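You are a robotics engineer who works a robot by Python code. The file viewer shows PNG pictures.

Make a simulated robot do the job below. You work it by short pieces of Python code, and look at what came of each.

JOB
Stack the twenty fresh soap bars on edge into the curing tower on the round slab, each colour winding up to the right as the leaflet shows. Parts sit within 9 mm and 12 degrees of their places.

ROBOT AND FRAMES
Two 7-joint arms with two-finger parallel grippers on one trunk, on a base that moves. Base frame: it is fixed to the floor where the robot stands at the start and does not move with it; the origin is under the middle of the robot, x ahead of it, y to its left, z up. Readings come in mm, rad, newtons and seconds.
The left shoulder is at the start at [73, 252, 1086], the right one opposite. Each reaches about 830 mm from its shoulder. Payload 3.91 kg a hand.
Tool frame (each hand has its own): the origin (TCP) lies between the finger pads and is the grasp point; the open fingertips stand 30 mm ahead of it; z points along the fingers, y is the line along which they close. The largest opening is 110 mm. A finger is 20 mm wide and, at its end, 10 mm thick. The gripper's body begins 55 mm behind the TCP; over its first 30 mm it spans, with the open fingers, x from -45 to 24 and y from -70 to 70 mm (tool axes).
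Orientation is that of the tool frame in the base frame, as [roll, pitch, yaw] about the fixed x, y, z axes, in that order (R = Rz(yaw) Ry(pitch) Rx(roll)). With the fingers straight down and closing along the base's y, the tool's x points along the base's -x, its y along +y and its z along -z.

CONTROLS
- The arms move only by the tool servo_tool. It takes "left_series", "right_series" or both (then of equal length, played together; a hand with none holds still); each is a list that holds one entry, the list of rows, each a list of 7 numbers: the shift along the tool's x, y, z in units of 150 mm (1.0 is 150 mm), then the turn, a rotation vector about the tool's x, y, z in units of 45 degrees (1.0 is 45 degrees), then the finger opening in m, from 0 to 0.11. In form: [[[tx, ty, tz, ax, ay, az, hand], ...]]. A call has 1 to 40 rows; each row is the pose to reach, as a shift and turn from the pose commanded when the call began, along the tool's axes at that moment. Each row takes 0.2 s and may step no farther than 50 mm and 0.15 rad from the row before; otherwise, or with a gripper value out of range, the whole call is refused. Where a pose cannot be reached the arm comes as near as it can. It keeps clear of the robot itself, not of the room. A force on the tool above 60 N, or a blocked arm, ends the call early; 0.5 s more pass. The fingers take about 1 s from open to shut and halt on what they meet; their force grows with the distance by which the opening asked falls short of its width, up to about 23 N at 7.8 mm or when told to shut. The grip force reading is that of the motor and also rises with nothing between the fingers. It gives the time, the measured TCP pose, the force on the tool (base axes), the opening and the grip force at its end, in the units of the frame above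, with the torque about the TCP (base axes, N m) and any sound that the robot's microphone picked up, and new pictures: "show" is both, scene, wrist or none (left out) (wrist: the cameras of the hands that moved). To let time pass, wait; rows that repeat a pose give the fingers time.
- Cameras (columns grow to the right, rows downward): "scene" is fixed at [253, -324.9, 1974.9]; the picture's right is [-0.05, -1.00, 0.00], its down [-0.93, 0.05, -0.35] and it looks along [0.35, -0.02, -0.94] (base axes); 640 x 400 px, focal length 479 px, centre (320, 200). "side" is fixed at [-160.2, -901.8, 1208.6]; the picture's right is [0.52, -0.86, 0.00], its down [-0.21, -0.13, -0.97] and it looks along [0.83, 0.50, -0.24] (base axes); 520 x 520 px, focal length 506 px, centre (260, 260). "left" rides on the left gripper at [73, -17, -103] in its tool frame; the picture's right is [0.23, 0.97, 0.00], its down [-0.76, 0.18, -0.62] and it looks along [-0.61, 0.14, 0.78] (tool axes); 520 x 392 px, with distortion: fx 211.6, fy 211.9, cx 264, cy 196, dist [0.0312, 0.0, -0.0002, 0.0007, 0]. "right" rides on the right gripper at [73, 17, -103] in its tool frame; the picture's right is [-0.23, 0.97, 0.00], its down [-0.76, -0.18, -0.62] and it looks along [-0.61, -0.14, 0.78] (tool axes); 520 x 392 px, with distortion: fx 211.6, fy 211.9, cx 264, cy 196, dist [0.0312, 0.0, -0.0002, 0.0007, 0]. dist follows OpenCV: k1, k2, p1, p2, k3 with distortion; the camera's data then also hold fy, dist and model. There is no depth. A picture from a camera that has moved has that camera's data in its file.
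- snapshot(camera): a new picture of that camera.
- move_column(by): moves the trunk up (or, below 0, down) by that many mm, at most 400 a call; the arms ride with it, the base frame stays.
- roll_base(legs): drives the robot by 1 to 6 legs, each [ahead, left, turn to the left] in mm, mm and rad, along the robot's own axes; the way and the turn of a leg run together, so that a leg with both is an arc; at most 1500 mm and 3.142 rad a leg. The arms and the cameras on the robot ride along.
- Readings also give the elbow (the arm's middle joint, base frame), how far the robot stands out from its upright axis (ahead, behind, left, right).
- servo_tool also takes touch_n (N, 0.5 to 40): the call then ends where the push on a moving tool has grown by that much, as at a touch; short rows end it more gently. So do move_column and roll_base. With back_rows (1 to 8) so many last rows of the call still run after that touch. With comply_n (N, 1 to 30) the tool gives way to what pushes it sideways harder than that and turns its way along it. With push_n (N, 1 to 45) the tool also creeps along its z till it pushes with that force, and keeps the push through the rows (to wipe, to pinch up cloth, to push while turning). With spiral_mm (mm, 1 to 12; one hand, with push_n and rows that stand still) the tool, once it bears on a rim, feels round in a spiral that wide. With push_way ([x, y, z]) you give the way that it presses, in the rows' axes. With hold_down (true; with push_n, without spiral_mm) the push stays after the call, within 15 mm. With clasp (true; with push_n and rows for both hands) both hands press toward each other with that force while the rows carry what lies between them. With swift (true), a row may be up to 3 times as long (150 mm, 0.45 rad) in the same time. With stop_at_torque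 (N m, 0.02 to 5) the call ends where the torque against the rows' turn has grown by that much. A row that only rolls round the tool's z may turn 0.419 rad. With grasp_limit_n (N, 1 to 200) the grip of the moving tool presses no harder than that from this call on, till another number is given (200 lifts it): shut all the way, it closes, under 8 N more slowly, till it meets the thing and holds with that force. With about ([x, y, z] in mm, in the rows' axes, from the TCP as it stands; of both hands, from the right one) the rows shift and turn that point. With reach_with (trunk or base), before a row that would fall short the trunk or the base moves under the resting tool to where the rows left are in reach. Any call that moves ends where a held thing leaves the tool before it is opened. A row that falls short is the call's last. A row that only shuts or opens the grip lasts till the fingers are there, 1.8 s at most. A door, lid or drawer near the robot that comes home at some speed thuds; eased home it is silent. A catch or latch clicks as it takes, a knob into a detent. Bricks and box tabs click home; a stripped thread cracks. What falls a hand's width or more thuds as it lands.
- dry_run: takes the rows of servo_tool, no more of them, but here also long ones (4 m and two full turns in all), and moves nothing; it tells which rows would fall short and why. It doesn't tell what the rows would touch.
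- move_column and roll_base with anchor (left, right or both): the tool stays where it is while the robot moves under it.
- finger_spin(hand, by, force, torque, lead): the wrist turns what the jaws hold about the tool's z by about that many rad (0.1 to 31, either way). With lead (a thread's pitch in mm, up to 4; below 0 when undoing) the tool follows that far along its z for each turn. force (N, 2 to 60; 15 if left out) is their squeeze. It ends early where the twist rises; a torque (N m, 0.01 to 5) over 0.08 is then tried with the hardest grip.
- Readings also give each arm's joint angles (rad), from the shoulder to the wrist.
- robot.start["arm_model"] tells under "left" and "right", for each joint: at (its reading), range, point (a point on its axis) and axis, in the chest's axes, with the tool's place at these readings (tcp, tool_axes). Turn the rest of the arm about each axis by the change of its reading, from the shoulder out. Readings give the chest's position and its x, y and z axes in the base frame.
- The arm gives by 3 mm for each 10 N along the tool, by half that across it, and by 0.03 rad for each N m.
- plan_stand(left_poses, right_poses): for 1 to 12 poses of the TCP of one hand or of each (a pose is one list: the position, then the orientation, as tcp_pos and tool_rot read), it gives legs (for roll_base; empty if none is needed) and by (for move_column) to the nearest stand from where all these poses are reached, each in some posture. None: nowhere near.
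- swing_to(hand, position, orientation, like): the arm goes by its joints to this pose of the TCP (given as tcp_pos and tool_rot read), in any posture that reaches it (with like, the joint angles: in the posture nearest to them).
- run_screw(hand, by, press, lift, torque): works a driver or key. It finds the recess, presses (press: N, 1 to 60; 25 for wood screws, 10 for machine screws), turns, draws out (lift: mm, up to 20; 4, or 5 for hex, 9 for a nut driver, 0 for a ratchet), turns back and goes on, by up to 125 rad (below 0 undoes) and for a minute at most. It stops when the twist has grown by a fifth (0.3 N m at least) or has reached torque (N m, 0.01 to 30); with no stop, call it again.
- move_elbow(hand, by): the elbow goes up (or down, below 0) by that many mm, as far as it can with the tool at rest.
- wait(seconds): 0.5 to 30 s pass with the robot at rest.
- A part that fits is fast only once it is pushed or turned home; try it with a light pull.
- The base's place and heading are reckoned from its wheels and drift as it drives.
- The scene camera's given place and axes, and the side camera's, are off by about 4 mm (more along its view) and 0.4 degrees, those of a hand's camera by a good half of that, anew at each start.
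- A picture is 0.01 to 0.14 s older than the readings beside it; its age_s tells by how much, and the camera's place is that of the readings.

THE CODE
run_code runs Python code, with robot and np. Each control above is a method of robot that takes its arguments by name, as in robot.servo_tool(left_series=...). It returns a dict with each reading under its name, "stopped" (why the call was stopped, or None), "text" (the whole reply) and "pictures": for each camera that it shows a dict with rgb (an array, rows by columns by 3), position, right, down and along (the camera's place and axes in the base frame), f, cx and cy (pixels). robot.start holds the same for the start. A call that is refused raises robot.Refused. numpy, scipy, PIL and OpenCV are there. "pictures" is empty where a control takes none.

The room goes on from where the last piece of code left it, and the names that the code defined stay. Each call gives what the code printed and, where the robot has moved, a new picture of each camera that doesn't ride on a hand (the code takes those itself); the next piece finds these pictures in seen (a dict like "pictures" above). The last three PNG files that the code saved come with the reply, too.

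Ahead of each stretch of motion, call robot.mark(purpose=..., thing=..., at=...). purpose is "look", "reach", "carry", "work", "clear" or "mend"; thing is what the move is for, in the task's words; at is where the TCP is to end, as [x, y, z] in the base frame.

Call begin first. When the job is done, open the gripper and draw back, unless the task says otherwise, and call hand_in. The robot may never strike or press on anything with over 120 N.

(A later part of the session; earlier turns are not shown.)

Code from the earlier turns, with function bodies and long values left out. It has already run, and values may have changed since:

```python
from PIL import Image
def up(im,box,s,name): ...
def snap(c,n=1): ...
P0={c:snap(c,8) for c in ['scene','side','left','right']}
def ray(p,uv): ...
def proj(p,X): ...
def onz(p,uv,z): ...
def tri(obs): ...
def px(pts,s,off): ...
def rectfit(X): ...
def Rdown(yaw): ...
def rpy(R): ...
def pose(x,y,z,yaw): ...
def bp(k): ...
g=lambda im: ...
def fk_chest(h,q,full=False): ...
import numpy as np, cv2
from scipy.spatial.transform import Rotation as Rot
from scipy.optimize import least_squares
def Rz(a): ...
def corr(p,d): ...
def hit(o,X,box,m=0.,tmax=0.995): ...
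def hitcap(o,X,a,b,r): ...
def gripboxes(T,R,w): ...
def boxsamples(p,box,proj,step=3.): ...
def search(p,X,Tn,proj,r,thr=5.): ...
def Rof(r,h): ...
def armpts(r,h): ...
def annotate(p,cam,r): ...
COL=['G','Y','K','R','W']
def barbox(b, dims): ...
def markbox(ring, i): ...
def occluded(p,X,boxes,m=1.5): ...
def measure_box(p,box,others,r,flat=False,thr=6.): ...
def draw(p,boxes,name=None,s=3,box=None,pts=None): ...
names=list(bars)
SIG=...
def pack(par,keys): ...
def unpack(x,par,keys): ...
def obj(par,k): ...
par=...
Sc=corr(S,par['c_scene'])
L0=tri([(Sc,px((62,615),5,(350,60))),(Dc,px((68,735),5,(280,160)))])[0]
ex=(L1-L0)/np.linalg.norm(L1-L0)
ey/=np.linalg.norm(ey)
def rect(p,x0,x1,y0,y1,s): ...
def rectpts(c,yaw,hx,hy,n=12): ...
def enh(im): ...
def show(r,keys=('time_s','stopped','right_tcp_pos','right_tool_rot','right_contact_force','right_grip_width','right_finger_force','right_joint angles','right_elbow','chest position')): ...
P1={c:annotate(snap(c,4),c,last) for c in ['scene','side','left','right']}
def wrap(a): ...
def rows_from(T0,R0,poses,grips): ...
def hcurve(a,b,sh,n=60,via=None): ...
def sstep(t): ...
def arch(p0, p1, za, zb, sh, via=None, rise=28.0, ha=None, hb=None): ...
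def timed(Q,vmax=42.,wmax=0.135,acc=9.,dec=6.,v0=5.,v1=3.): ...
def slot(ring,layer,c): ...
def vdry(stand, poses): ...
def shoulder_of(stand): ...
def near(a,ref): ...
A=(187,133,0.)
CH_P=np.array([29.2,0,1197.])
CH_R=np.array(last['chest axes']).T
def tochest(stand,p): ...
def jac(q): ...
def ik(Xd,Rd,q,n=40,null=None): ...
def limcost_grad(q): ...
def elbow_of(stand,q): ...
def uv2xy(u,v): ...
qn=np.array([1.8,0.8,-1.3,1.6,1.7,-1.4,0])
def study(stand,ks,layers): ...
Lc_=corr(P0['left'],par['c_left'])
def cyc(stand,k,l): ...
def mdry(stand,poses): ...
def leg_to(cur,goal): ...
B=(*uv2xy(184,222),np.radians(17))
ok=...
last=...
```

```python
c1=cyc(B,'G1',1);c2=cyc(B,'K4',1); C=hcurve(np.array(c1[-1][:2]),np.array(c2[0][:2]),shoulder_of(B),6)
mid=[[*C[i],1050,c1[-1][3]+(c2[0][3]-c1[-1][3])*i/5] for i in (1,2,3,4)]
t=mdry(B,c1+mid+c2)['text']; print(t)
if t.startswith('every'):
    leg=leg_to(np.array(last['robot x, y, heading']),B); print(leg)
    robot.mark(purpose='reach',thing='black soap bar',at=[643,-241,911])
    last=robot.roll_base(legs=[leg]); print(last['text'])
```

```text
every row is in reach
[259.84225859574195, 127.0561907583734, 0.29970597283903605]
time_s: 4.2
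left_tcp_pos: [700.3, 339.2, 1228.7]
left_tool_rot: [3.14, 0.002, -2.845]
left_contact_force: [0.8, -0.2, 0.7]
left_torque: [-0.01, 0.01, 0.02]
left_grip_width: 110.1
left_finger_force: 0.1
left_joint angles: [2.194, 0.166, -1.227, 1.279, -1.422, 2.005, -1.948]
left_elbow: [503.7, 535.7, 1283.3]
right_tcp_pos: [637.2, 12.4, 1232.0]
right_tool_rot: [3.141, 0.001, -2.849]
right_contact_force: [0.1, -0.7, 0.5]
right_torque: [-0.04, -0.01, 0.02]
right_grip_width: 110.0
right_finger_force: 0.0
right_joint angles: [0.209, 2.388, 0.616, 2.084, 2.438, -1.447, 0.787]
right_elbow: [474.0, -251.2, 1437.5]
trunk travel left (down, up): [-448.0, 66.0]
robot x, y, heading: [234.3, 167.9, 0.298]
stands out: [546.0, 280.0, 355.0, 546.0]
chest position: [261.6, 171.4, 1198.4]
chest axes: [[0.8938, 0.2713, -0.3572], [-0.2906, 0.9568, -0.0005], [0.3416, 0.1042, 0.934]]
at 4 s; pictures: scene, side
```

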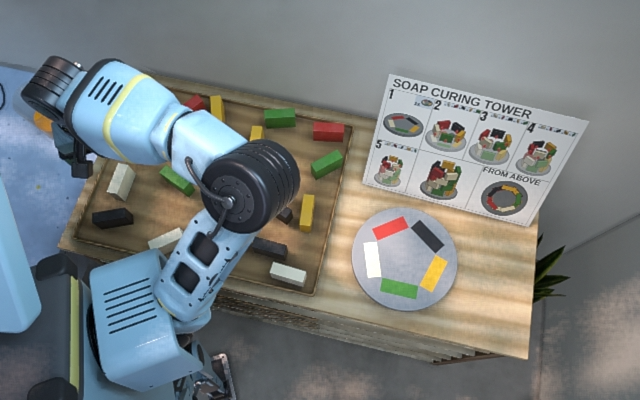

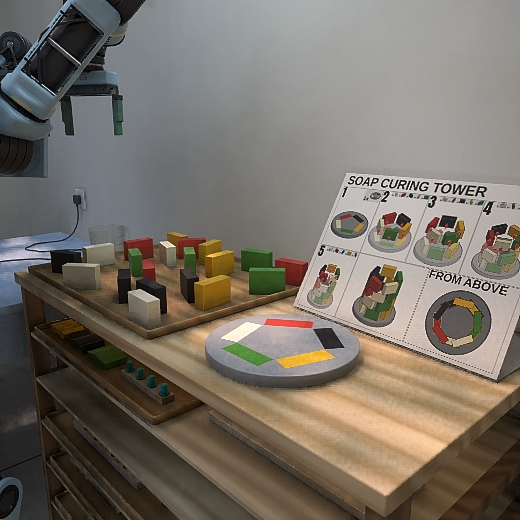

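```python
src4=r'''
from scipy.sparse import lil_matrix
def s2w(off,piv,X): # reckoned -> room
    return (np.array(X,float)-piv)@Rz(off[2]).T+piv+[off[0],off[1],0]
def w2s(off,piv,X):
    return (np.array(X,float)-piv-[off[0],off[1],0])@Rz(off[2])+piv
def camof(par,v):
    p=corr(v['p'],par['c_'+v['cam']]); s=v['s']
    if s:
        off=par['o%d'%s]; piv=PIV[s]; R=Rz(off[2])
        if v['cam'] in('left','right'):
            p['position']=s2w(off,piv,p['position'])
            for k in('right','down','along'): p[k]=R@p[k]
        p['occ']=[(s2w(off,piv,c),R@Rb,h) for c,Rb,h in v['p']['occ']]
    return p
def obj(par,k):
    if k[0]=='m': return markbox(par['ring'],int(k[1]))
    if k[0]=='t': return barbox(np.r_[par[k],par['ring'][4]+par['dims'][2]*LAYER[k[1:]]],par['dims'])
    return barbox(np.r_[par[k],par['zt']],par['dims'])
def addview(cam,n=3,extra=None):
    p=annotate(snap(cam,n),cam,last)
    if extra: p['occ']+=extra
    marks=['m%d'%i for i in range(5) if not any(k[0]==COL[i] for k in LAYER)]
    v=dict(p=p,cam=cam,s=STAND,objs=list(TRAY)+['t'+k for k in LAYER]+marks,obs=None); VIEWS.append(v); return v
def remeasure(par,v,r):
    p=camof(par,v); v['obs']=[]; solid=[k for k in v['objs'] if k[0]!='m']; bx={k:obj(par,k) for k in v['objs']}
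    for k in v['objs']:
        m=measure_box(p,bx[k],[bx[j] for j in solid if j!=k],r,k[0]=='m')
        if m: v['obs'].append((k,m))
def vres(q,v):
    p=camof(q,v); X=[];U=[];N=[]
    if not v['obs']: return np.zeros(0)
    for k,(Lc,uv,n,gm) in v['obs']:
        cc,R,h=obj(q,k); X.append(cc+(Lc*h)@R.T);U.append(uv);N.append(n)
    return ((proj(p,np.vstack(X))-np.vstack(U))*np.vstack(N)).sum(1)
def solve(par,views,keys,iters=3,sc=0.5):
    # Gauss-Newton with Cauchy weights
    step={'c':np.array([.05]*3+[1e-4]*3),'o':np.array([.05,.05,1e-4]),'ring':np.array([.05,.05,1e-3,.05,.05,.05,.05]),'dims':np.full(3,.05),'zt':np.array([.05])}
    idx={};n=0
    for k in keys: idx[k]=np.arange(n,n+len(par[k])); n+=len(par[k])
    for it in range(iters):
        H=np.zeros((n,n));b=np.zeros(n);E=[]
        for v in views:
            if not v['obs']: continue
            e=vres(par,v); w=0.5*v.get('w',1.)/(sc**2+e**2); E.append(e); cols=[];J=[]
            ob=[k for k,_ in v['obs']]; rng=np.r_[0,np.cumsum([len(m[0]) for _,m in v['obs']])]
            for k in keys:
                if k in('ring','dims','zt','c_'+v['cam'],'o%d'%v['s']):
                    st_=step[k] if k in step else step[k[0]]
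                    for i in range(len(par[k])):
                        q=dict(par); q[k]=par[k].copy(); q[k][i]+=st_[i]; J.append((vres(q,v)-e)/st_[i]); cols.append(idx[k][i])
            own=[k for k in ob if k in idx]
            for i,h in enumerate([.05,.05,1e-3]):
                if not own: break
                q=dict(par)
                for k in own: q[k]=par[k].copy(); q[k][i]+=h
                d=(vres(q,v)-e)/h
                for k in own:
                    j=ob.index(k); c=np.zeros_like(d); c[rng[j]:rng[j+1]]=d[rng[j]:rng[j+1]]; J.append(c); cols.append(idx[k][i])
            if not J: continue
            J=np.array(J).T; H[np.ix_(cols,cols)]+=J.T@(J*w[:,None]); b[cols]-=J.T@(w*e)
        for k in keys:
            if k[:2]=='c_': H[idx[k],idx[k]]+=1/SIG[k[2:]]**2; b[idx[k]]-=par[k]/SIG[k[2:]]**2
        H[np.arange(n),np.arange(n)]+=0.02
        dx=np.linalg.solve(H,b); par=dict(par)
        for k in keys: par[k]=par[k]+dx[idx[k]]
    return par
def report(par,views):
    for v in views:
        e=vres(par,v); print(' ',v['cam'],v['s'],len(e),'med|e| %.2f'%np.median(np.abs(e)) if len(e) else '',end=';')
    print()
def summary(par):
    for k in par:
        if k[:2]=='c_': print(k,par[k][:3],np.degrees(par[k][3:]))
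        if k[0]=='o': print(k,par[k][:2],np.degrees(par[k][2]).round(3))
    print(par['dims'],par['zt'],par['ring'],np.degrees(par['ring'][2]))
def vdraw(par,v,name=None,s=3,box=None): return draw(camof(par,v),[obj(par,k) for k in v['objs']],name,s,box)
'''
open('ba.py','w').write(src4); exec(src4)
TRAY=list(names); LAYER={}; STAND=1; PIV={1:np.array([234.3,167.9,0])}; par['o1']=np.zeros(3)
allobjs=names+['m%d'%i for i in range(5)]
VIEWS=[dict(p=PP[c],cam=c,s=0,objs=list(allobjs),obs=None) for PP in (P0,P1) for c in PP]
for v in VIEWS: remeasure(par,v,1.5)
new=[addview(c) for c in ['left','right']]
for r_ in [5,3,2]:
    for v in new: remeasure(par,v,r_)
    par=solve(par,new,['o1'],4,max(.5,r_/3))
summary(par); report(par,VIEWS)
for it in range(2):
    for v in VIEWS: remeasure(par,v,1.5)
    par=solve(par,VIEWS,list(par),3)
summary(par); report(par,VIEWS)
Image.fromarray(np.vstack([vdraw(par,v,None,2,(0,0,520,280)) for v in new])).save('a.png')
# swing preview
def setchest(r):
    global CH_P,CH_R
    CH_P=np.array(r['chest position']); CH_R=np.array(r['chest axes']).T
setchest(last); Z=(0,0,0.)
q0=np.array(last['right_joint angles'])
for ps in [par['K1'][2]+np.pi,par['K1'][2]]:
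    qg,e=ik(*tochest(Z,[*par['K1'][:2],1030,ps]),qn,60,limcost_grad); print(np.degrees(ps),qg,e,elbow_of(Z,qg))
    for t in np.linspace(0,1,6):
        X,Rt=fk_chest('right',q0+(qg-q0)*t); print('   ',CH_P+CH_R@X,(CH_R@Rt)[:,2],elbow_of(Z,q0+(qg-q0)*t))
```

```text
c_scene [-1.41 -0.18 -5.3 ] [-0.11  0.11 -0.05]
c_side [ 3.63 -0.49  2.71] [-0.14 -0.29  0.08]
c_left [-1.89 -0.35 -0.78] [ 0.01 -0.13  0.19]
c_right [ 2.12 -1.29 -1.24] [0.1  0.14 0.07]
o1 [1.03 1.01] 0.367
[76.93 25.24 53.49] [867.88] [ 512.55 -537.06    2.86   76.2   882.64   83.69   31.96] 163.922424277729
  scene 0 885 med|e| 0.13;  side 0 868 med|e| 0.14;  left 0 512 med|e| 0.14;  right 0 191 med|e| 0.11;  scene 0 849 med|e| 0.13;  side 0 869 med|e| 0.14;  left 0 615 med|e| 0.46;  right 0 377 med|e| 0.37;  left 1 304 med|e| 0.27;  right 1 892 med|e| 0.18;
c_scene [ -1.48  -1.77 -11.8 ] [-0.09  0.18  0.02]
c_side [ 5.73  1.22 -4.67] [-0.16 -0.21  0.11]
c_left [-1.45 -0.86 -0.67] [-0.34  0.03  0.26]
c_right [ 2.68 -1.09 -2.23] [0.16 0.1  0.12]
o1 [4.61 2.13] 0.353
[77.56 25.54 53.98] [864.44] [ 514.24 -540.15    2.86   76.9   879.3    84.51   32.29] 163.828478584884
  scene 0 883 med|e| 0.13;  side 0 871 med|e| 0.14;  left 0 516 med|e| 0.22;  right 0 191 med|e| 0.14;  scene 0 844 med|e| 0.13;  side 0 872 med|e| 0.14;  left 0 645 med|e| 0.28;  right 0 377 med|e| 0.15;  left 1 315 med|e| 0.17;  right 1 888 med|e| 0.14;
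230.98682808711143 [ 1.07  2.01 -0.86  2.2   1.79 -1.3  -0.31] 2.454601287880039e-15 [ 381.46 -380.14 1296.51]
    [ 637.83   10.85 1233.62] [ 0. -0. -1.] [ 476.19 -251.45 1439.09]
    [ 665.3  -62.8 1214.7] [ 0.06 -0.02 -1.  ] [ 445.6  -285.66 1423.77]
    [ 675.55 -131.86 1184.24] [ 0.08 -0.03 -1.  ] [ 419.44 -316.73 1399.85]
    [ 672.75 -187.63 1141.17] [ 0.07 -0.03 -1.  ] [ 399.34 -343.39 1369.06]
    [ 661.72 -224.63 1088.1 ] [ 0.04 -0.02 -1.  ] [ 386.48 -364.7  1333.71]
    [ 646.37 -241.33 1030.01] [ 0.  0. -1.] [ 381.46 -380.14 1296.51]
50.98682808711141 [ 1.25  1.96 -0.97  2.2   1.74 -1.39 -3.43] 4.65870798208636e-15 [ 379.21 -388.08 1269.47]
    [ 637.83   10.85 1233.62] [ 0. -0. -1.] [ 476.19 -251.45 1439.09]
    [ 664.02  -71.57 1219.42] [ 0.07 -0.02 -1.  ] [ 438.89 -290.77 1421.43]
    [ 671.26 -145.86 1190.15] [ 0.09 -0.04 -1.  ] [ 408.52 -325.53 1392.08]
    [ 666.58 -201.5  1145.14] [ 0.08 -0.03 -1.  ] [ 387.63 -353.97 1354.19]
    [ 656.8  -233.16 1089.25] [ 0.04 -0.01 -1.  ] [ 377.78 -374.95 1311.82]
    [ 646.37 -241.33 1030.01] [ 0.  0. -1.] [ 379.21 -388.08 1269.47]
at 4 s; pictures: a.png
```

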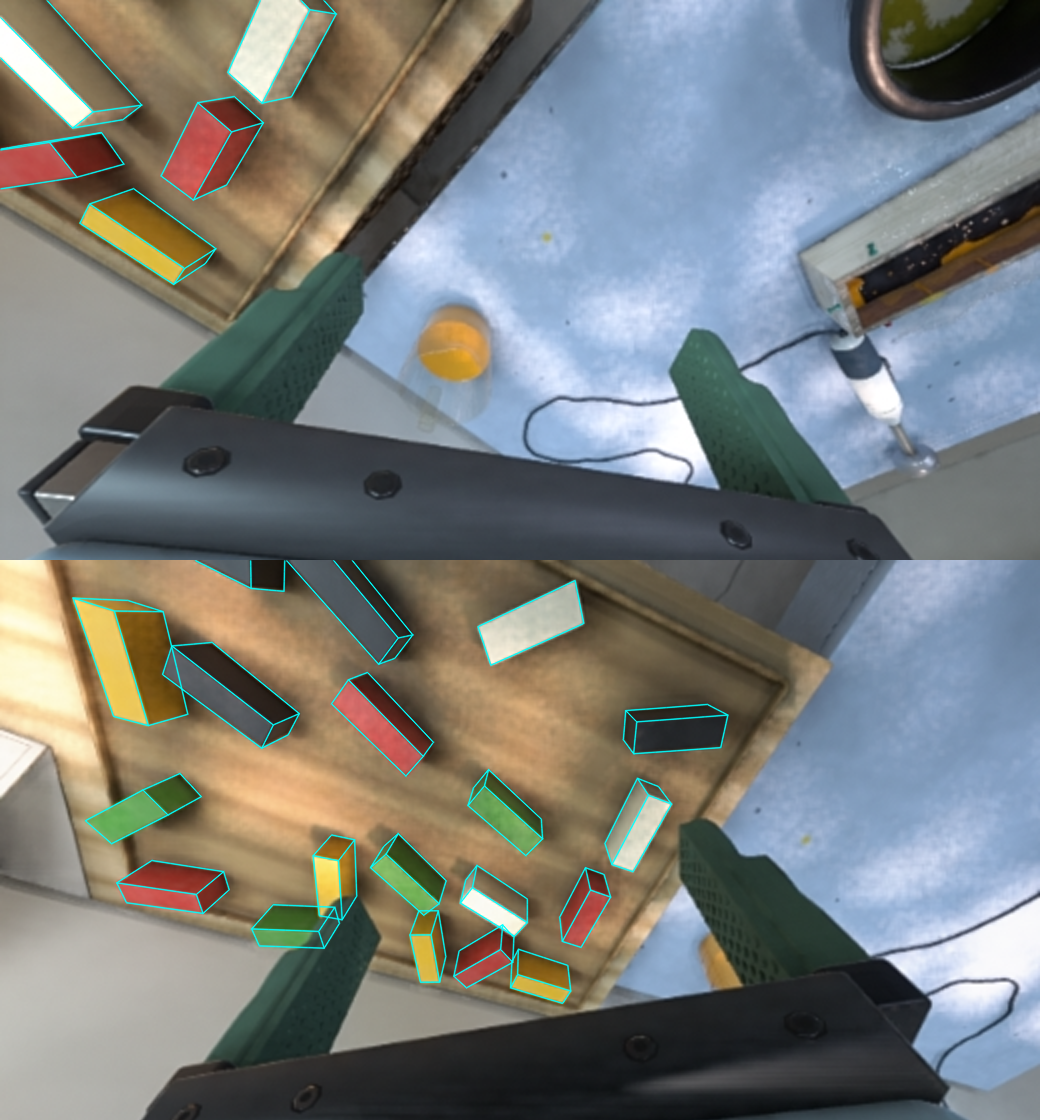

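```python
def tos(p,s=None):
    s=s or STAND; off=par['o%d'%s]; X=w2s(off,PIV[s],p[:3]); return np.r_[X,p[3]-off[2]]
def tow(p,s=None):
    s=s or STAND; off=par['o%d'%s]; X=s2w(off,PIV[s],p[:3]); return np.r_[X,p[3]+off[2]]
tg=tos(np.array([*par['K1'][:2],1010,par['K1'][2]+np.pi]))
qg,e=ik(*tochest(Z,tg),qn,60,limcost_grad); print(tg,qg)
robot.mark(purpose='reach',thing='black soap bar',at=[float(tg[0]),float(tg[1]),910.])
last=robot.swing_to(hand='right',position=[float(v) for v in tg[:3]],orientation=[float(v) for v in rpy(Rdown(tg[3]))],like=[float(v) for v in qg])
show(last); CMD=tg.copy()
def meas(r=None):
    r=r or last; R=Rof(r,'right'); ps=np.arctan2(R[1,0],R[0,0]); return np.r_[r['right_tcp_pos'],CMD[3]+wrap(ps-CMD[3])]
print(meas()-CMD,Rof(last,'right')[:,2])
s_=open('ba.py').read()
s_=s_.replace("p=corr(v['p'],par['c_'+v['cam']]); s=v['s']","p=corr(v['p'],par['c_'+v['cam']]+par.get(v.get('key'),0)); s=v['s']")
s_=s_.replace("if k in('ring','dims','zt','c_'+v['cam'],'o%d'%v['s']):","if k in('ring','dims','zt','c_'+v['cam'],'o%d'%v['s'],v.get('key')):")
s_=s_.replace("step={'c':","step={'v':np.array([.05]*3+[1e-4]*3),'c':")
s_=s_.replace("        H[np.arange(n)","            if k[0]=='v': H[idx[k],idx[k]]+=1/SIGV**2; b[idx[k]]-=par[k]/SIGV**2\n        H[np.arange(n)")
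s_=s_.replace("VIEWS.append(v); return v","VIEWS.append(v)\n    if cam in('left','right'): v['key']='v%d'%len(VIEWS); par[v['key']]=np.zeros(6)\n    return v")
open('ba.py','w').write(s_); exec(s_)
SIGV=np.array([.6,.6,.6,.0015,.0015,.0015])
for i,v in enumerate(VIEWS):
    if v['cam'] in('left','right'): v['key']='v%d'%(i+1); par[v['key']]=np.zeros(6)
v=addview('right')
par=solve(par,VIEWS,list(par),3); summary(par)
for r_ in [7,4,2.5]:
    remeasure(par,v,r_); par=solve(par,[v],[v['key']],3,max(.5,r_/3))
print(par[v['key']])
for it in range(2):
    for w in VIEWS: remeasure(par,w,2)
    par=solve(par,VIEWS,list(par),3)
summary(par); report(par,VIEWS)
for k in par:
    if k[0]=='v': print(k,par[k][:3],np.degrees(par[k][3:]))
vdraw(par,v,'a.png',3,(0,0,520,300))
print(tos(np.array([*par['K1'][:2],1010,par['K1'][2]+np.pi])))
```

```text
[ 639.22 -246.02 1010.      4.03] [ 1.08  2.02 -0.94  2.22  1.74 -1.24 -0.31]
{'time_s': 7.7, 'stopped': None, 'right_tcp_pos': [639.0, -245.3, 1008.7], 'right_tool_rot': [-3.14, 0.001, -2.255], 'right_contact_force': [-0.3, -0.9, 0.5], 'right_grip_width': 110.0, 'right_finger_force': 0.0, 'right_joint angles': [1.042, 2.033, -0.918, 2.22, 1.754, -1.215, -0.311], 'right_elbow': [380.2, -377.5, 1301.6], 'chest position': [260.8, 170.1, 1198.7]}
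[-0.22  0.72 -1.3   0.  ] [ 0. -0. -1.]
c_scene [-2.21 -2.17 -8.45] [-0.18  0.2  -0.03]
c_side [ 5.37  0.64 -1.12] [-0.15 -0.28  0.1 ]
c_left [-1.32 -0.21  0.74] [-0.01 -0.13  0.19]
c_right [ 2.05 -1.24 -1.42] [0.16 0.07 0.08]
o1 [2.06 1.59] 0.382
[77.16 25.4  53.79] [865.94] [ 513.   -539.07    2.86   76.54  880.82   84.1    32.13] 163.8807350074293
[ 0.14 -1.56 -0.51  0.    0.   -0.  ]
c_scene [-2.81 -1.88 -6.7 ] [-0.17  0.16 -0.08]
c_side [ 4.65 -0.33  1.72] [-0.14 -0.33  0.09]
c_left [-1.08 -0.25  0.4 ] [-0.03 -0.09  0.15]
c_right [ 2.74 -1.46 -1.51] [0.08 0.14 0.05]
o1 [0.99 1.01] 0.375
[76.98 25.32 53.67] [867.26] [ 513.08 -537.34    2.86   76.33  882.08   83.87   32.04] 163.92742740248102
  scene 0 888 med|e| 0.13;  side 0 871 med|e| 0.14;  left 0 510 med|e| 0.15;  right 0 190 med|e| 0.12;  scene 0 849 med|e| 0.13;  side 0 871 med|e| 0.14;  left 0 634 med|e| 0.13;  right 0 387 med|e| 0.14;  left 1 318 med|e| 0.12;  right 1 889 med|e| 0.13;  right 1 532 med|e| 0.19;
v3 [-0.1   0.03 -0.96] [ 0.03 -0.05  0.03]
v4 [-0.03  0.02  0.02] [ 0.   -0.01  0.  ]
v7 [-0.13 -0.19  1.12] [-0.05  0.06  0.05]
v8 [ 0.25 -0.22 -0.17] [0.06 0.01 0.01]
v9 [ 0.1   0.13 -0.14] [ 0.01 -0.04 -0.04]
v10 [-0.04  0.26  0.32] [ 0.01 -0.02 -0.01]
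v11 [ 0.16 -0.24 -0.23] [-0.06  0.05  0.01]
[ 640.04 -244.18 1010.      4.03]
at 8 s; pictures: scene, side, a.png
```

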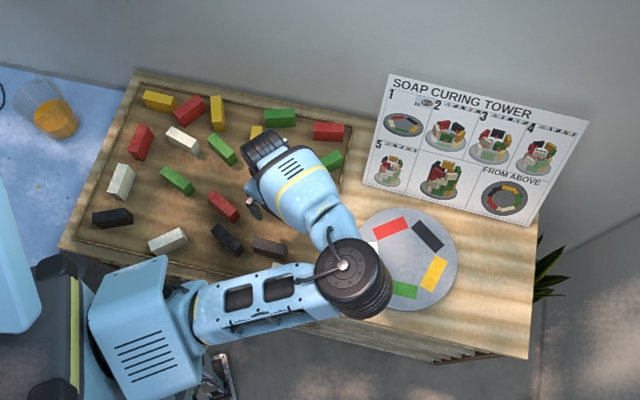

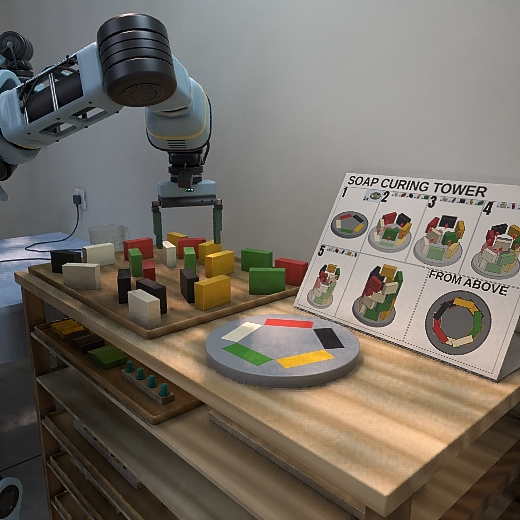

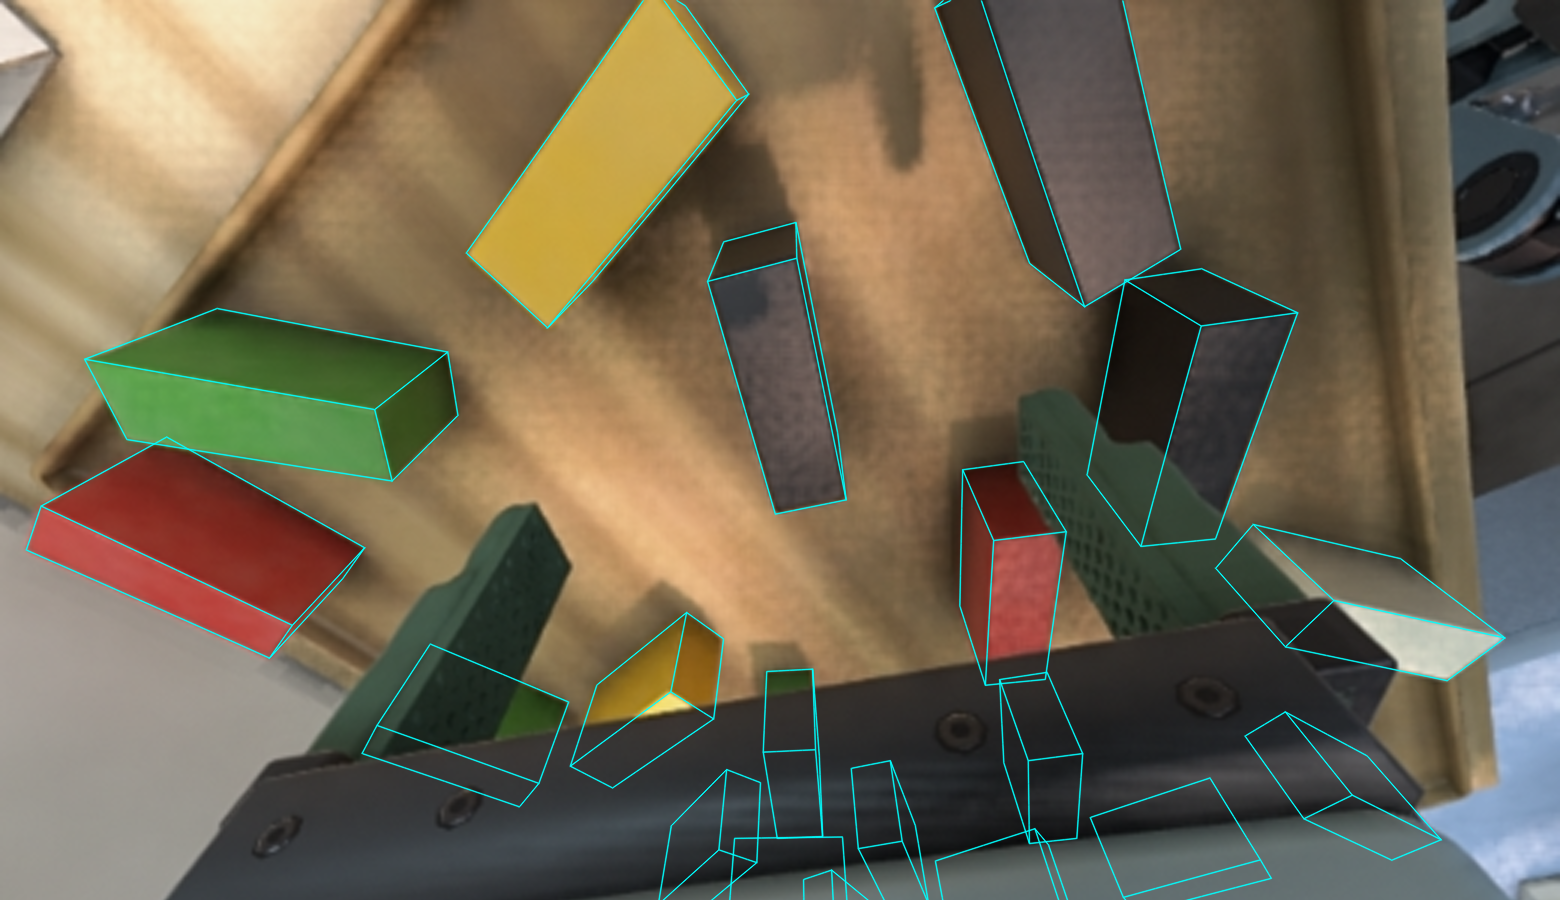

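```python
def send(Q,grips,dry=False,**kw):
    global CMD,last
    Q=np.array(Q,float).reshape(-1,4); grips=np.broadcast_to(grips,len(Q))
    rows=rows_from(CMD[:3],Rdown(CMD[3]),Q,grips)
    for r_,q in zip(rows,Q): r_[3:6]=[0.,0.,float(-(q[3]-CMD[3])/np.radians(45))]
    if dry: return robot.dry_run(right_series=[rows])
    last=robot.servo_tool(right_series=[rows],**kw); old=CMD
    CMD=Q[-1].copy(); m=meas()
    print('t',last['time_s'],'n',len(Q),'stop',last['stopped'],'err',(m-CMD)[:3].round(1),np.degrees(m[3]-CMD[3]).round(2),'tilt',np.degrees(Rof(last,'right')[:2,2]).round(2),'F',last['right_contact_force'],'w',last['right_grip_width'],last['right_finger_force'],'q',np.round(last['right_joint angles'],2),'elb',last['right_elbow'])
    extra=[l for l in last['text'].split('\n') if not l.split(':')[0] in STD]
    if extra: print('  ',extra)
    return last
STD=set(l.split(':')[0] for l in robot.start['text'].split('\n'))
GD=10.
def graspz(): return par['zt'][0]+par['dims'][2]-GD
tg=tos(np.array([*par['K1'][:2],graspz(),par['K1'][2]+np.pi]))
zs=np.array([1006,999,991,982,972,962,950,938,927,918,913,tg[2]])
f=sstep(np.arange(1,13)/6)[:,None]
Q=CMD*(1-f)+tg*f; Q[:,2]=zs
send(Q,50)
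v=addview('right')
for r_ in [7,4,2.5]:
    remeasure(par,v,r_); par=solve(par,[v],[v['key']],3,max(.5,r_/3))
print(par[v['key']]); report(par,[v])
T=np.array(last['right_tcp_pos']);R=Rof(last,'right');w=last['right_grip_width']
pc=corr(v['p'],par['c_right'])
draw(pc,[(T+R@[0,s*(w/2+5),0],R,np.array([10,5,30.])) for s in(-1,1)],'b.png',3,(100,50,420,300))
vdraw(par,v,'a.png',3,(0,0,520,300))
```

```text
t 10.4 n 12 stop None err [ 0.2  0.4 -0.8] -0.03 tilt [-0.02  0.01] F [-0.8, 0.0, -0.9] w 49.8 0.1 q [ 0.92  1.88 -1.08  2.18  1.52 -1.01 -0.21] elb [419.4, -384.3, 1266.2]
   ["right joints allow a turn about the tool's z of: [3.142, -2.793]"]
[-0.51  0.04 -0.3   0.   -0.    0.  ]
  right 1 340 med|e| 0.27;
at 10 s; pictures: scene, side, b.png, a.png
```

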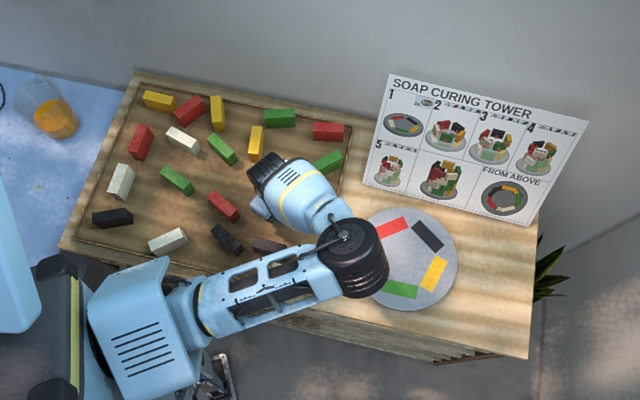

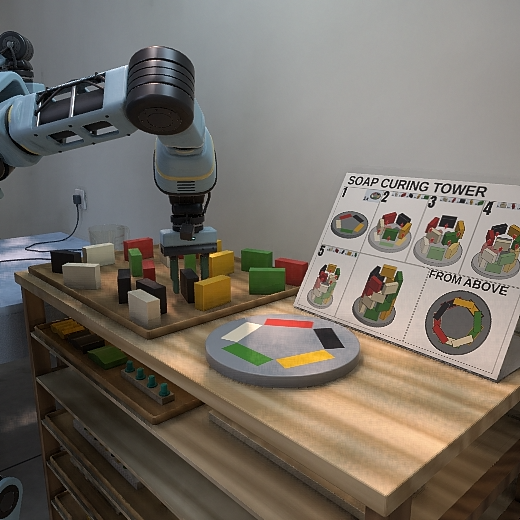

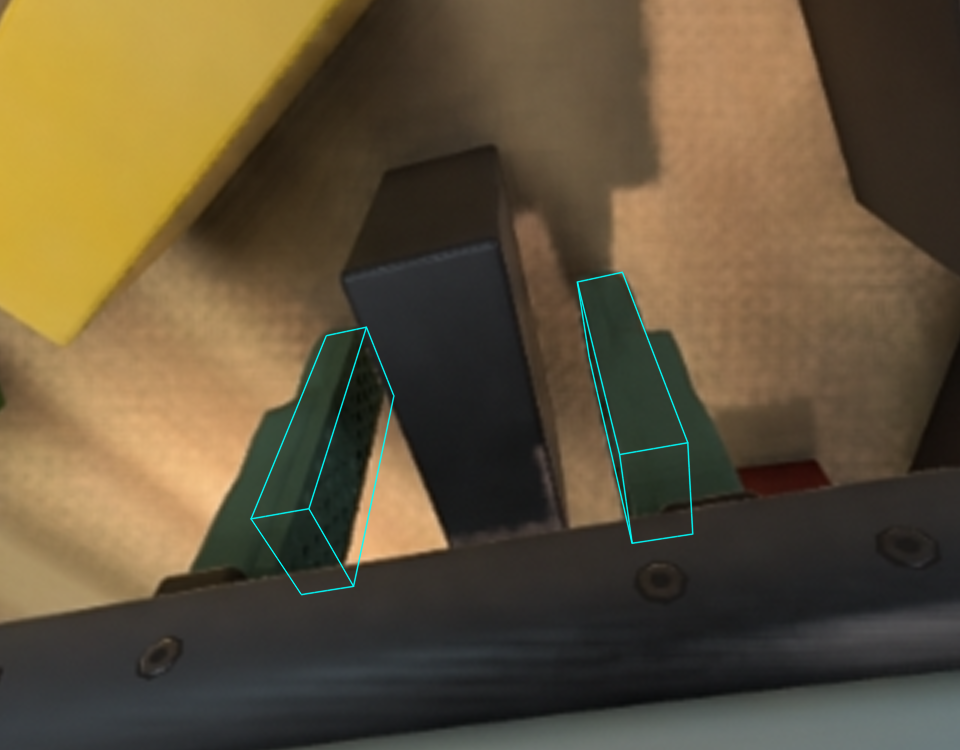

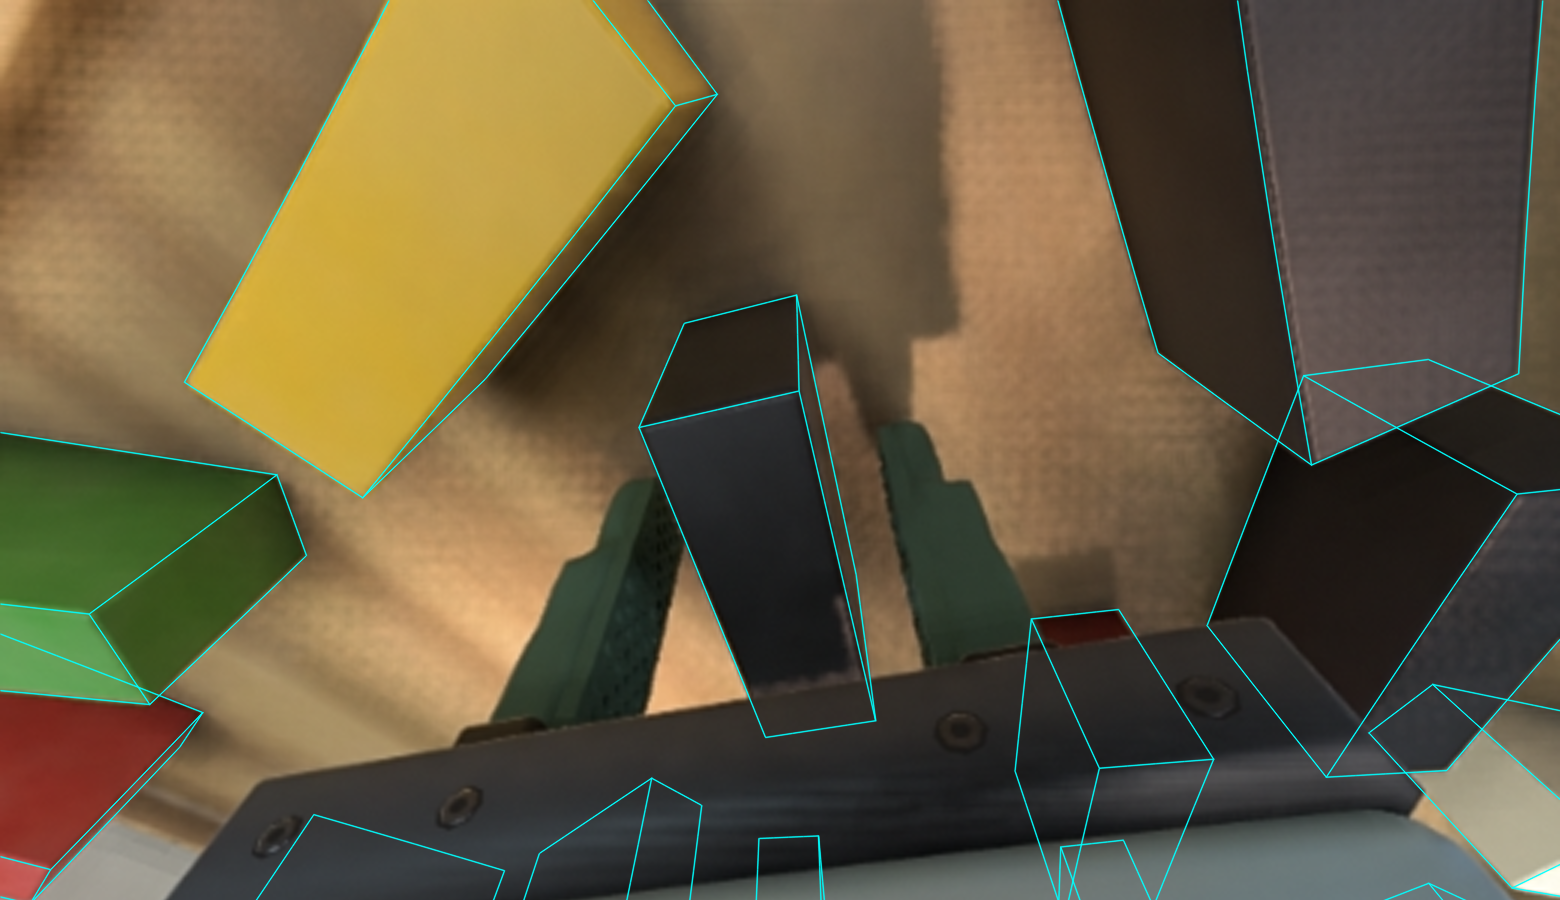

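```python
def boxpts(h,c=(0,0,0),n=5):
    t=np.linspace(-1,1,n); G=np.array(np.meshgrid(t,t,t)).reshape(3,-1).T; return G[np.abs(G).max(1)>.99]*h+c
def sdist(X,box):
    c,R,h=box; d=np.abs((X-c)@R)-h; return np.linalg.norm(np.maximum(d,0),axis=1)+np.minimum(d.max(1),0)
en=np.cross(ex,ey); LEAF=(L0+ex*209+ey*149-en*0,np.c_[ex,ey,en],np.array([211,151,3.]))
WALL=(np.r_[uv2xy(1101,0),1200],Rz(np.radians(-16.5)),np.array([100,1500,1200.]))
def clearance(Qs,w,held=False,skip=()):
    P=[boxpts(np.array([24,60,25.]),(0,0,-80)),boxpts(np.array([18,18,18.]),(75,17,-103),3),boxpts(np.array([55,55,55.]),(0,0,-175))]
    for s in(-1,1): P+=[boxpts(np.array([10,5,13.]),(0,s*(w/2+5),17),3),boxpts(np.array([11,8,29.]),(0,s*(w/2+8),-25),3)]
    P=np.vstack(P); Pb=boxpts(par['dims']/2,(0,0,par['dims'][2]/2-GD),7)
    obs={k:obj(par,k) for k in TRAY+['t'+k for k in LAYER] if k not in skip}; obs['leaf']=LEAF; obs['wall']=WALL
    Qs=np.array(Qs); t=np.linspace(0,len(Qs)-1,len(Qs)*2-1); Qi=np.c_[[np.interp(t,np.arange(len(Qs)),Qs[:,i]) for i in range(4)]].T
    Ws=[tow(q) for q in Qi]; out={}
    for nm,PP in [('hand',P)]+([('bar',Pb)] if held else []):
        X=np.vstack([q[:3]+PP@Rdown(q[3]).T for q in Ws])
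        out[nm]=[(round(float(d),1),k) for d,k in sorted((sdist(X,b).min(),k) for k,b in obs.items())[:3]]
    return out
def shoulder(): return armpts(last,'right')[1][:2]
def j7est(p):
    sh=shoulder(); d=p[:2]-sh; r_=np.linalg.norm(d); az=np.arctan2(d[1],d[0]); off=np.interp(r_,[280,360,500,600],[1.05,.95,.65,.35])
    return az+off+np.pi-p[3]
def choose(p,ref,lim=2.1):
    c=[np.r_[p[:3],near(p[3],ref)+k*np.pi] for k in(-1,0,1)]
    return min(c,key=lambda q:abs(q[3]-ref)+10*max(0,abs(j7est(q))-lim)+0.35*abs(j7est(q)))
def placez(l): return par['ring'][4]+par['dims'][2]*(l+1)-GD
def place_target(k,l,dz=0.):
    s_=slot(par['ring'],l,k[0]); return tos(np.array([s_[0],s_[1],placez(l)+dz,s_[2]]))
CN={'K':'black','W':'white','R':'red','G':'green','Y':'yellow'}
def carry_rows(k,l,dz,via=None,psi=None):
    tg=choose(place_target(k,l,dz),CMD[3])
    if psi is not None: tg[3]=near(tg[3],psi)
    H=par['dims'][2]; za=graspz()+H+6; zb=placez(l)+(H+6 if any(x==l for x in LAYER.values()) else 30)
    zb=max(zb,za)
    return timed(arch(CMD,tg,za,zb,shoulder(),via,rise=22,ha=0,hb=190 if l>0 else 0))
GW=19.
Q=carry_rows('K1',0,14); print(Q.round(1)); print(clearance(Q,25,True,['K1'])); print(send(Q,GW,True)['text'])
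```

```text
[[ 640.  -244.2  919.7    4. ]
 [ 640.  -244.2  936.5    4. ]
 [ 640.  -244.2  961.4    4. ]
 [ 636.1 -260.4  985.8    4. ]
 [ 627.1 -297.8  992.5    4. ]
 [ 617.8 -336.4  992.6    4. ]
 [ 608.4 -375.1  992.6    4. ]
 [ 599.1 -413.7  992.6    3.9]
 [ 589.8 -452.4  992.6    3.9]
 [ 580.5 -491.   992.6    3.9]
 [ 571.6 -527.7  992.6    3.8]
 [ 564.  -559.2  991.7    3.8]
 [ 557.8 -584.7  985.7    3.8]
 [ 554.1 -600.2  972.4    3.8]
 [ 554.  -600.7  956.2    3.8]
 [ 554.  -600.7  945.3    3.8]
 [ 554.  -600.7  939.8    3.8]]
{'hand': [(38.6, 'Y4'), (55.5, 'K3'), (65.4, 'R4')], 'bar': [(16.5, 'Y4'), (56.9, 'R4'), (60.8, 'K3')]}
every row is in reach
at 10 s; pictures: scene, side
```

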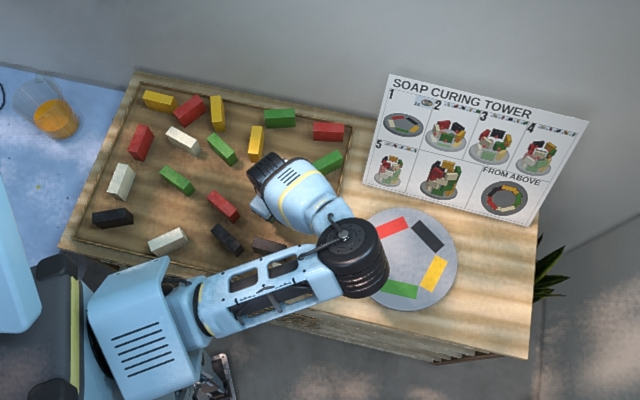

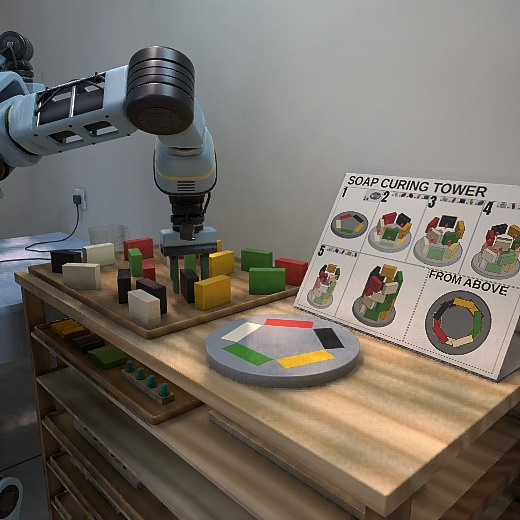

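```python
s_=open('mot.py').read().replace("np.linalg.norm(d[:,:3],axis=1)","np.linalg.norm(d[:,:3]*[1,1,1.35],axis=1)"); open('mot.py','w').write(s_); exec(s_)
def inhand(p=None,verbose=True):
    p=p or annotate(snap('right',3),'right',last); pc=corr(p,par['c_right']); T=np.array(last['right_tcp_pos']);R=Rof(last,'right'); H=par['dims'][2]
    def bx(x): 
        Rb=R@Rot.from_rotvec([0,x[3],x[4]]).as_matrix()@np.diag([1,-1,-1.]); return (T+R@np.array([x[0],x[1],H/2-GD+x[2]]),Rb,par['dims']/2)
    x=np.zeros(5)
    for r_ in [7,4,2.5]:
        m=measure_box(pc,bx(x),[],r_,thr=4.)
        if m is None: return None,p,bx(x)
        Lc,uv,n,gm=m
        def f(x):
            c,Rb,h=bx(x); return np.r_[((proj(pc,c+(Lc*h)@Rb.T)-uv)*n).sum(1),x/[8,3,3,.05,.03]*.5]
        x=least_squares(f,x,loss='cauchy',f_scale=max(.6,r_/4),x_scale=[1,1,1,.02,.02]).x
    if verbose: print('in hand xyz',x[:3].round(1),'pitch,yaw',np.degrees(x[3:]).round(1),'n',len(Lc),'med',np.median(np.abs(f(x))).round(2))
    return x,p,bx(x)
for w_ in VIEWS[-2:]: remeasure(par,w_,2.5)
send([CMD],GW); TRAY.remove('K1'); ZG=meas()[2]
x,p,bb=inhand()
if 20<last['right_grip_width']<28:
    Q=carry_rows('K1',0,14); print(clearance(Q,25,True))
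    robot.mark(purpose='carry',thing='black soap bar',at=[float(v) for v in place_target('K1',0)[:3]])
    send(Q,GW)
    x,p,bb=inhand()
    v=addview('right',extra=[(bb[0],bb[1],bb[2]+1)])
    for r_ in [7,4,2.5]:
        remeasure(par,v,r_); par=solve(par,[v],[v['key']],3,max(.5,r_/3))
    print(par[v['key']][:3],np.degrees(par[v['key']][3:]))
    par=solve(par,VIEWS,list(par),3); remeasure(par,v,2); par=solve(par,VIEWS,list(par),2); summary(par); report(par,VIEWS)
    print([(k,par[k][:3].round(1)) for k in par if k[0]=='v'])
    vdraw(par,v,'a.png',3,(0,0,520,300)); draw(corr(p,par['c_right']),[bb],'b.png',3,(100,50,420,300))
    print('target now',place_target('K1',0),'meas',meas())
```

```text
t 11.5 n 1 stop None err [ 0.3  0.8 -0.3] -0.03 tilt [-0.02  0.01] F [-0.3, -0.3, -0.8] w 25.8 18.1 q [ 0.92  1.89 -1.08  2.18  1.52 -1.01 -0.21] elb [419.4, -384.3, 1266.2]
   ['left_mean force: [0.0, -0.23, -0.09]', 'right_mean force: [-0.11, 0.22, 0.05]', "right joints allow a turn about the tool's z of: [3.142, -2.793]"]
in hand xyz [ 0.5 -1.9 -0.7] pitch,yaw [0.4 0.1] n 61 med 0.16
{'hand': [(38.6, 'Y4'), (55.5, 'K3'), (65.4, 'R4')], 'bar': [(18.0, 'Y4'), (56.9, 'R4'), (60.8, 'K3')]}
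t 15.4 n 18 stop None err [-0.6  1.3 -0.4] 0.18 tilt [ 0.01 -0.11] F [-0.4, 0.4, -1.4] w 25.8 18.4 q [ 1.33  1.99 -1.67  1.12  2.12 -1.12 -1.38] elb [359.5, -391.3, 1248.8]
   ["right joints allow a turn about the tool's z of: [4.712, -1.571]"]
in hand xyz [ 1.  -1.  -5.5] pitch,yaw [-0.   0.3] n 64 med 0.16
[ 0.11  0.84 -0.45] [-0.05  0.05  0.01]
c_scene [-2.69 -1.79 -7.42] [-0.18  0.15 -0.06]
c_side [4.36 0.12 0.86] [-0.14 -0.32  0.1 ]
c_left [-0.61 -0.18  0.24] [-0.01 -0.09  0.17]
c_right [ 2.76 -1.6  -1.9 ] [0.11 0.15 0.07]
o1 [1.41 1.3 ] 0.367
[77.07 25.3  53.84] [866.82] [ 512.73 -537.36    2.86   76.37  881.68   83.96   32.06] 163.87788422441116
  scene 0 888 med|e| 0.13;  side 0 871 med|e| 0.14;  left 0 510 med|e| 0.15;  right 0 190 med|e| 0.12;  scene 0 849 med|e| 0.13;  side 0 871 med|e| 0.14;  left 0 634 med|e| 0.13;  right 0 387 med|e| 0.14;  left 1 318 med|e| 0.12;  right 1 889 med|e| 0.14;  right 1 534 med|e| 0.19;  right 1 341 med|e| 0.18;  right 1 63 med|e| 0.10;
[('v3', array([-0.1, -0. , -0.9])), ('v4', array([-0. , -0. ,  0.1])), ('v7', array([-0.1, -0.2,  1.1])), ('v8', array([ 0.2, -0.2, -0.1])), ('v9', array([ 0.1,  0.2, -0.1])), ('v10', array([0. , 0.3, 0.3])), ('v11', array([ 0.3, -0.4, -0. ])), ('v12', array([-0.3, -0.2, -0. ])), ('v13', array([ 0. ,  0.4, -0.4]))]
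target now [ 553.3  -600.99  925.52    6.94] meas [ 553.4 -599.4  939.4    3.8]
at 15 s; pictures: scene, side, a.png, b.png
```

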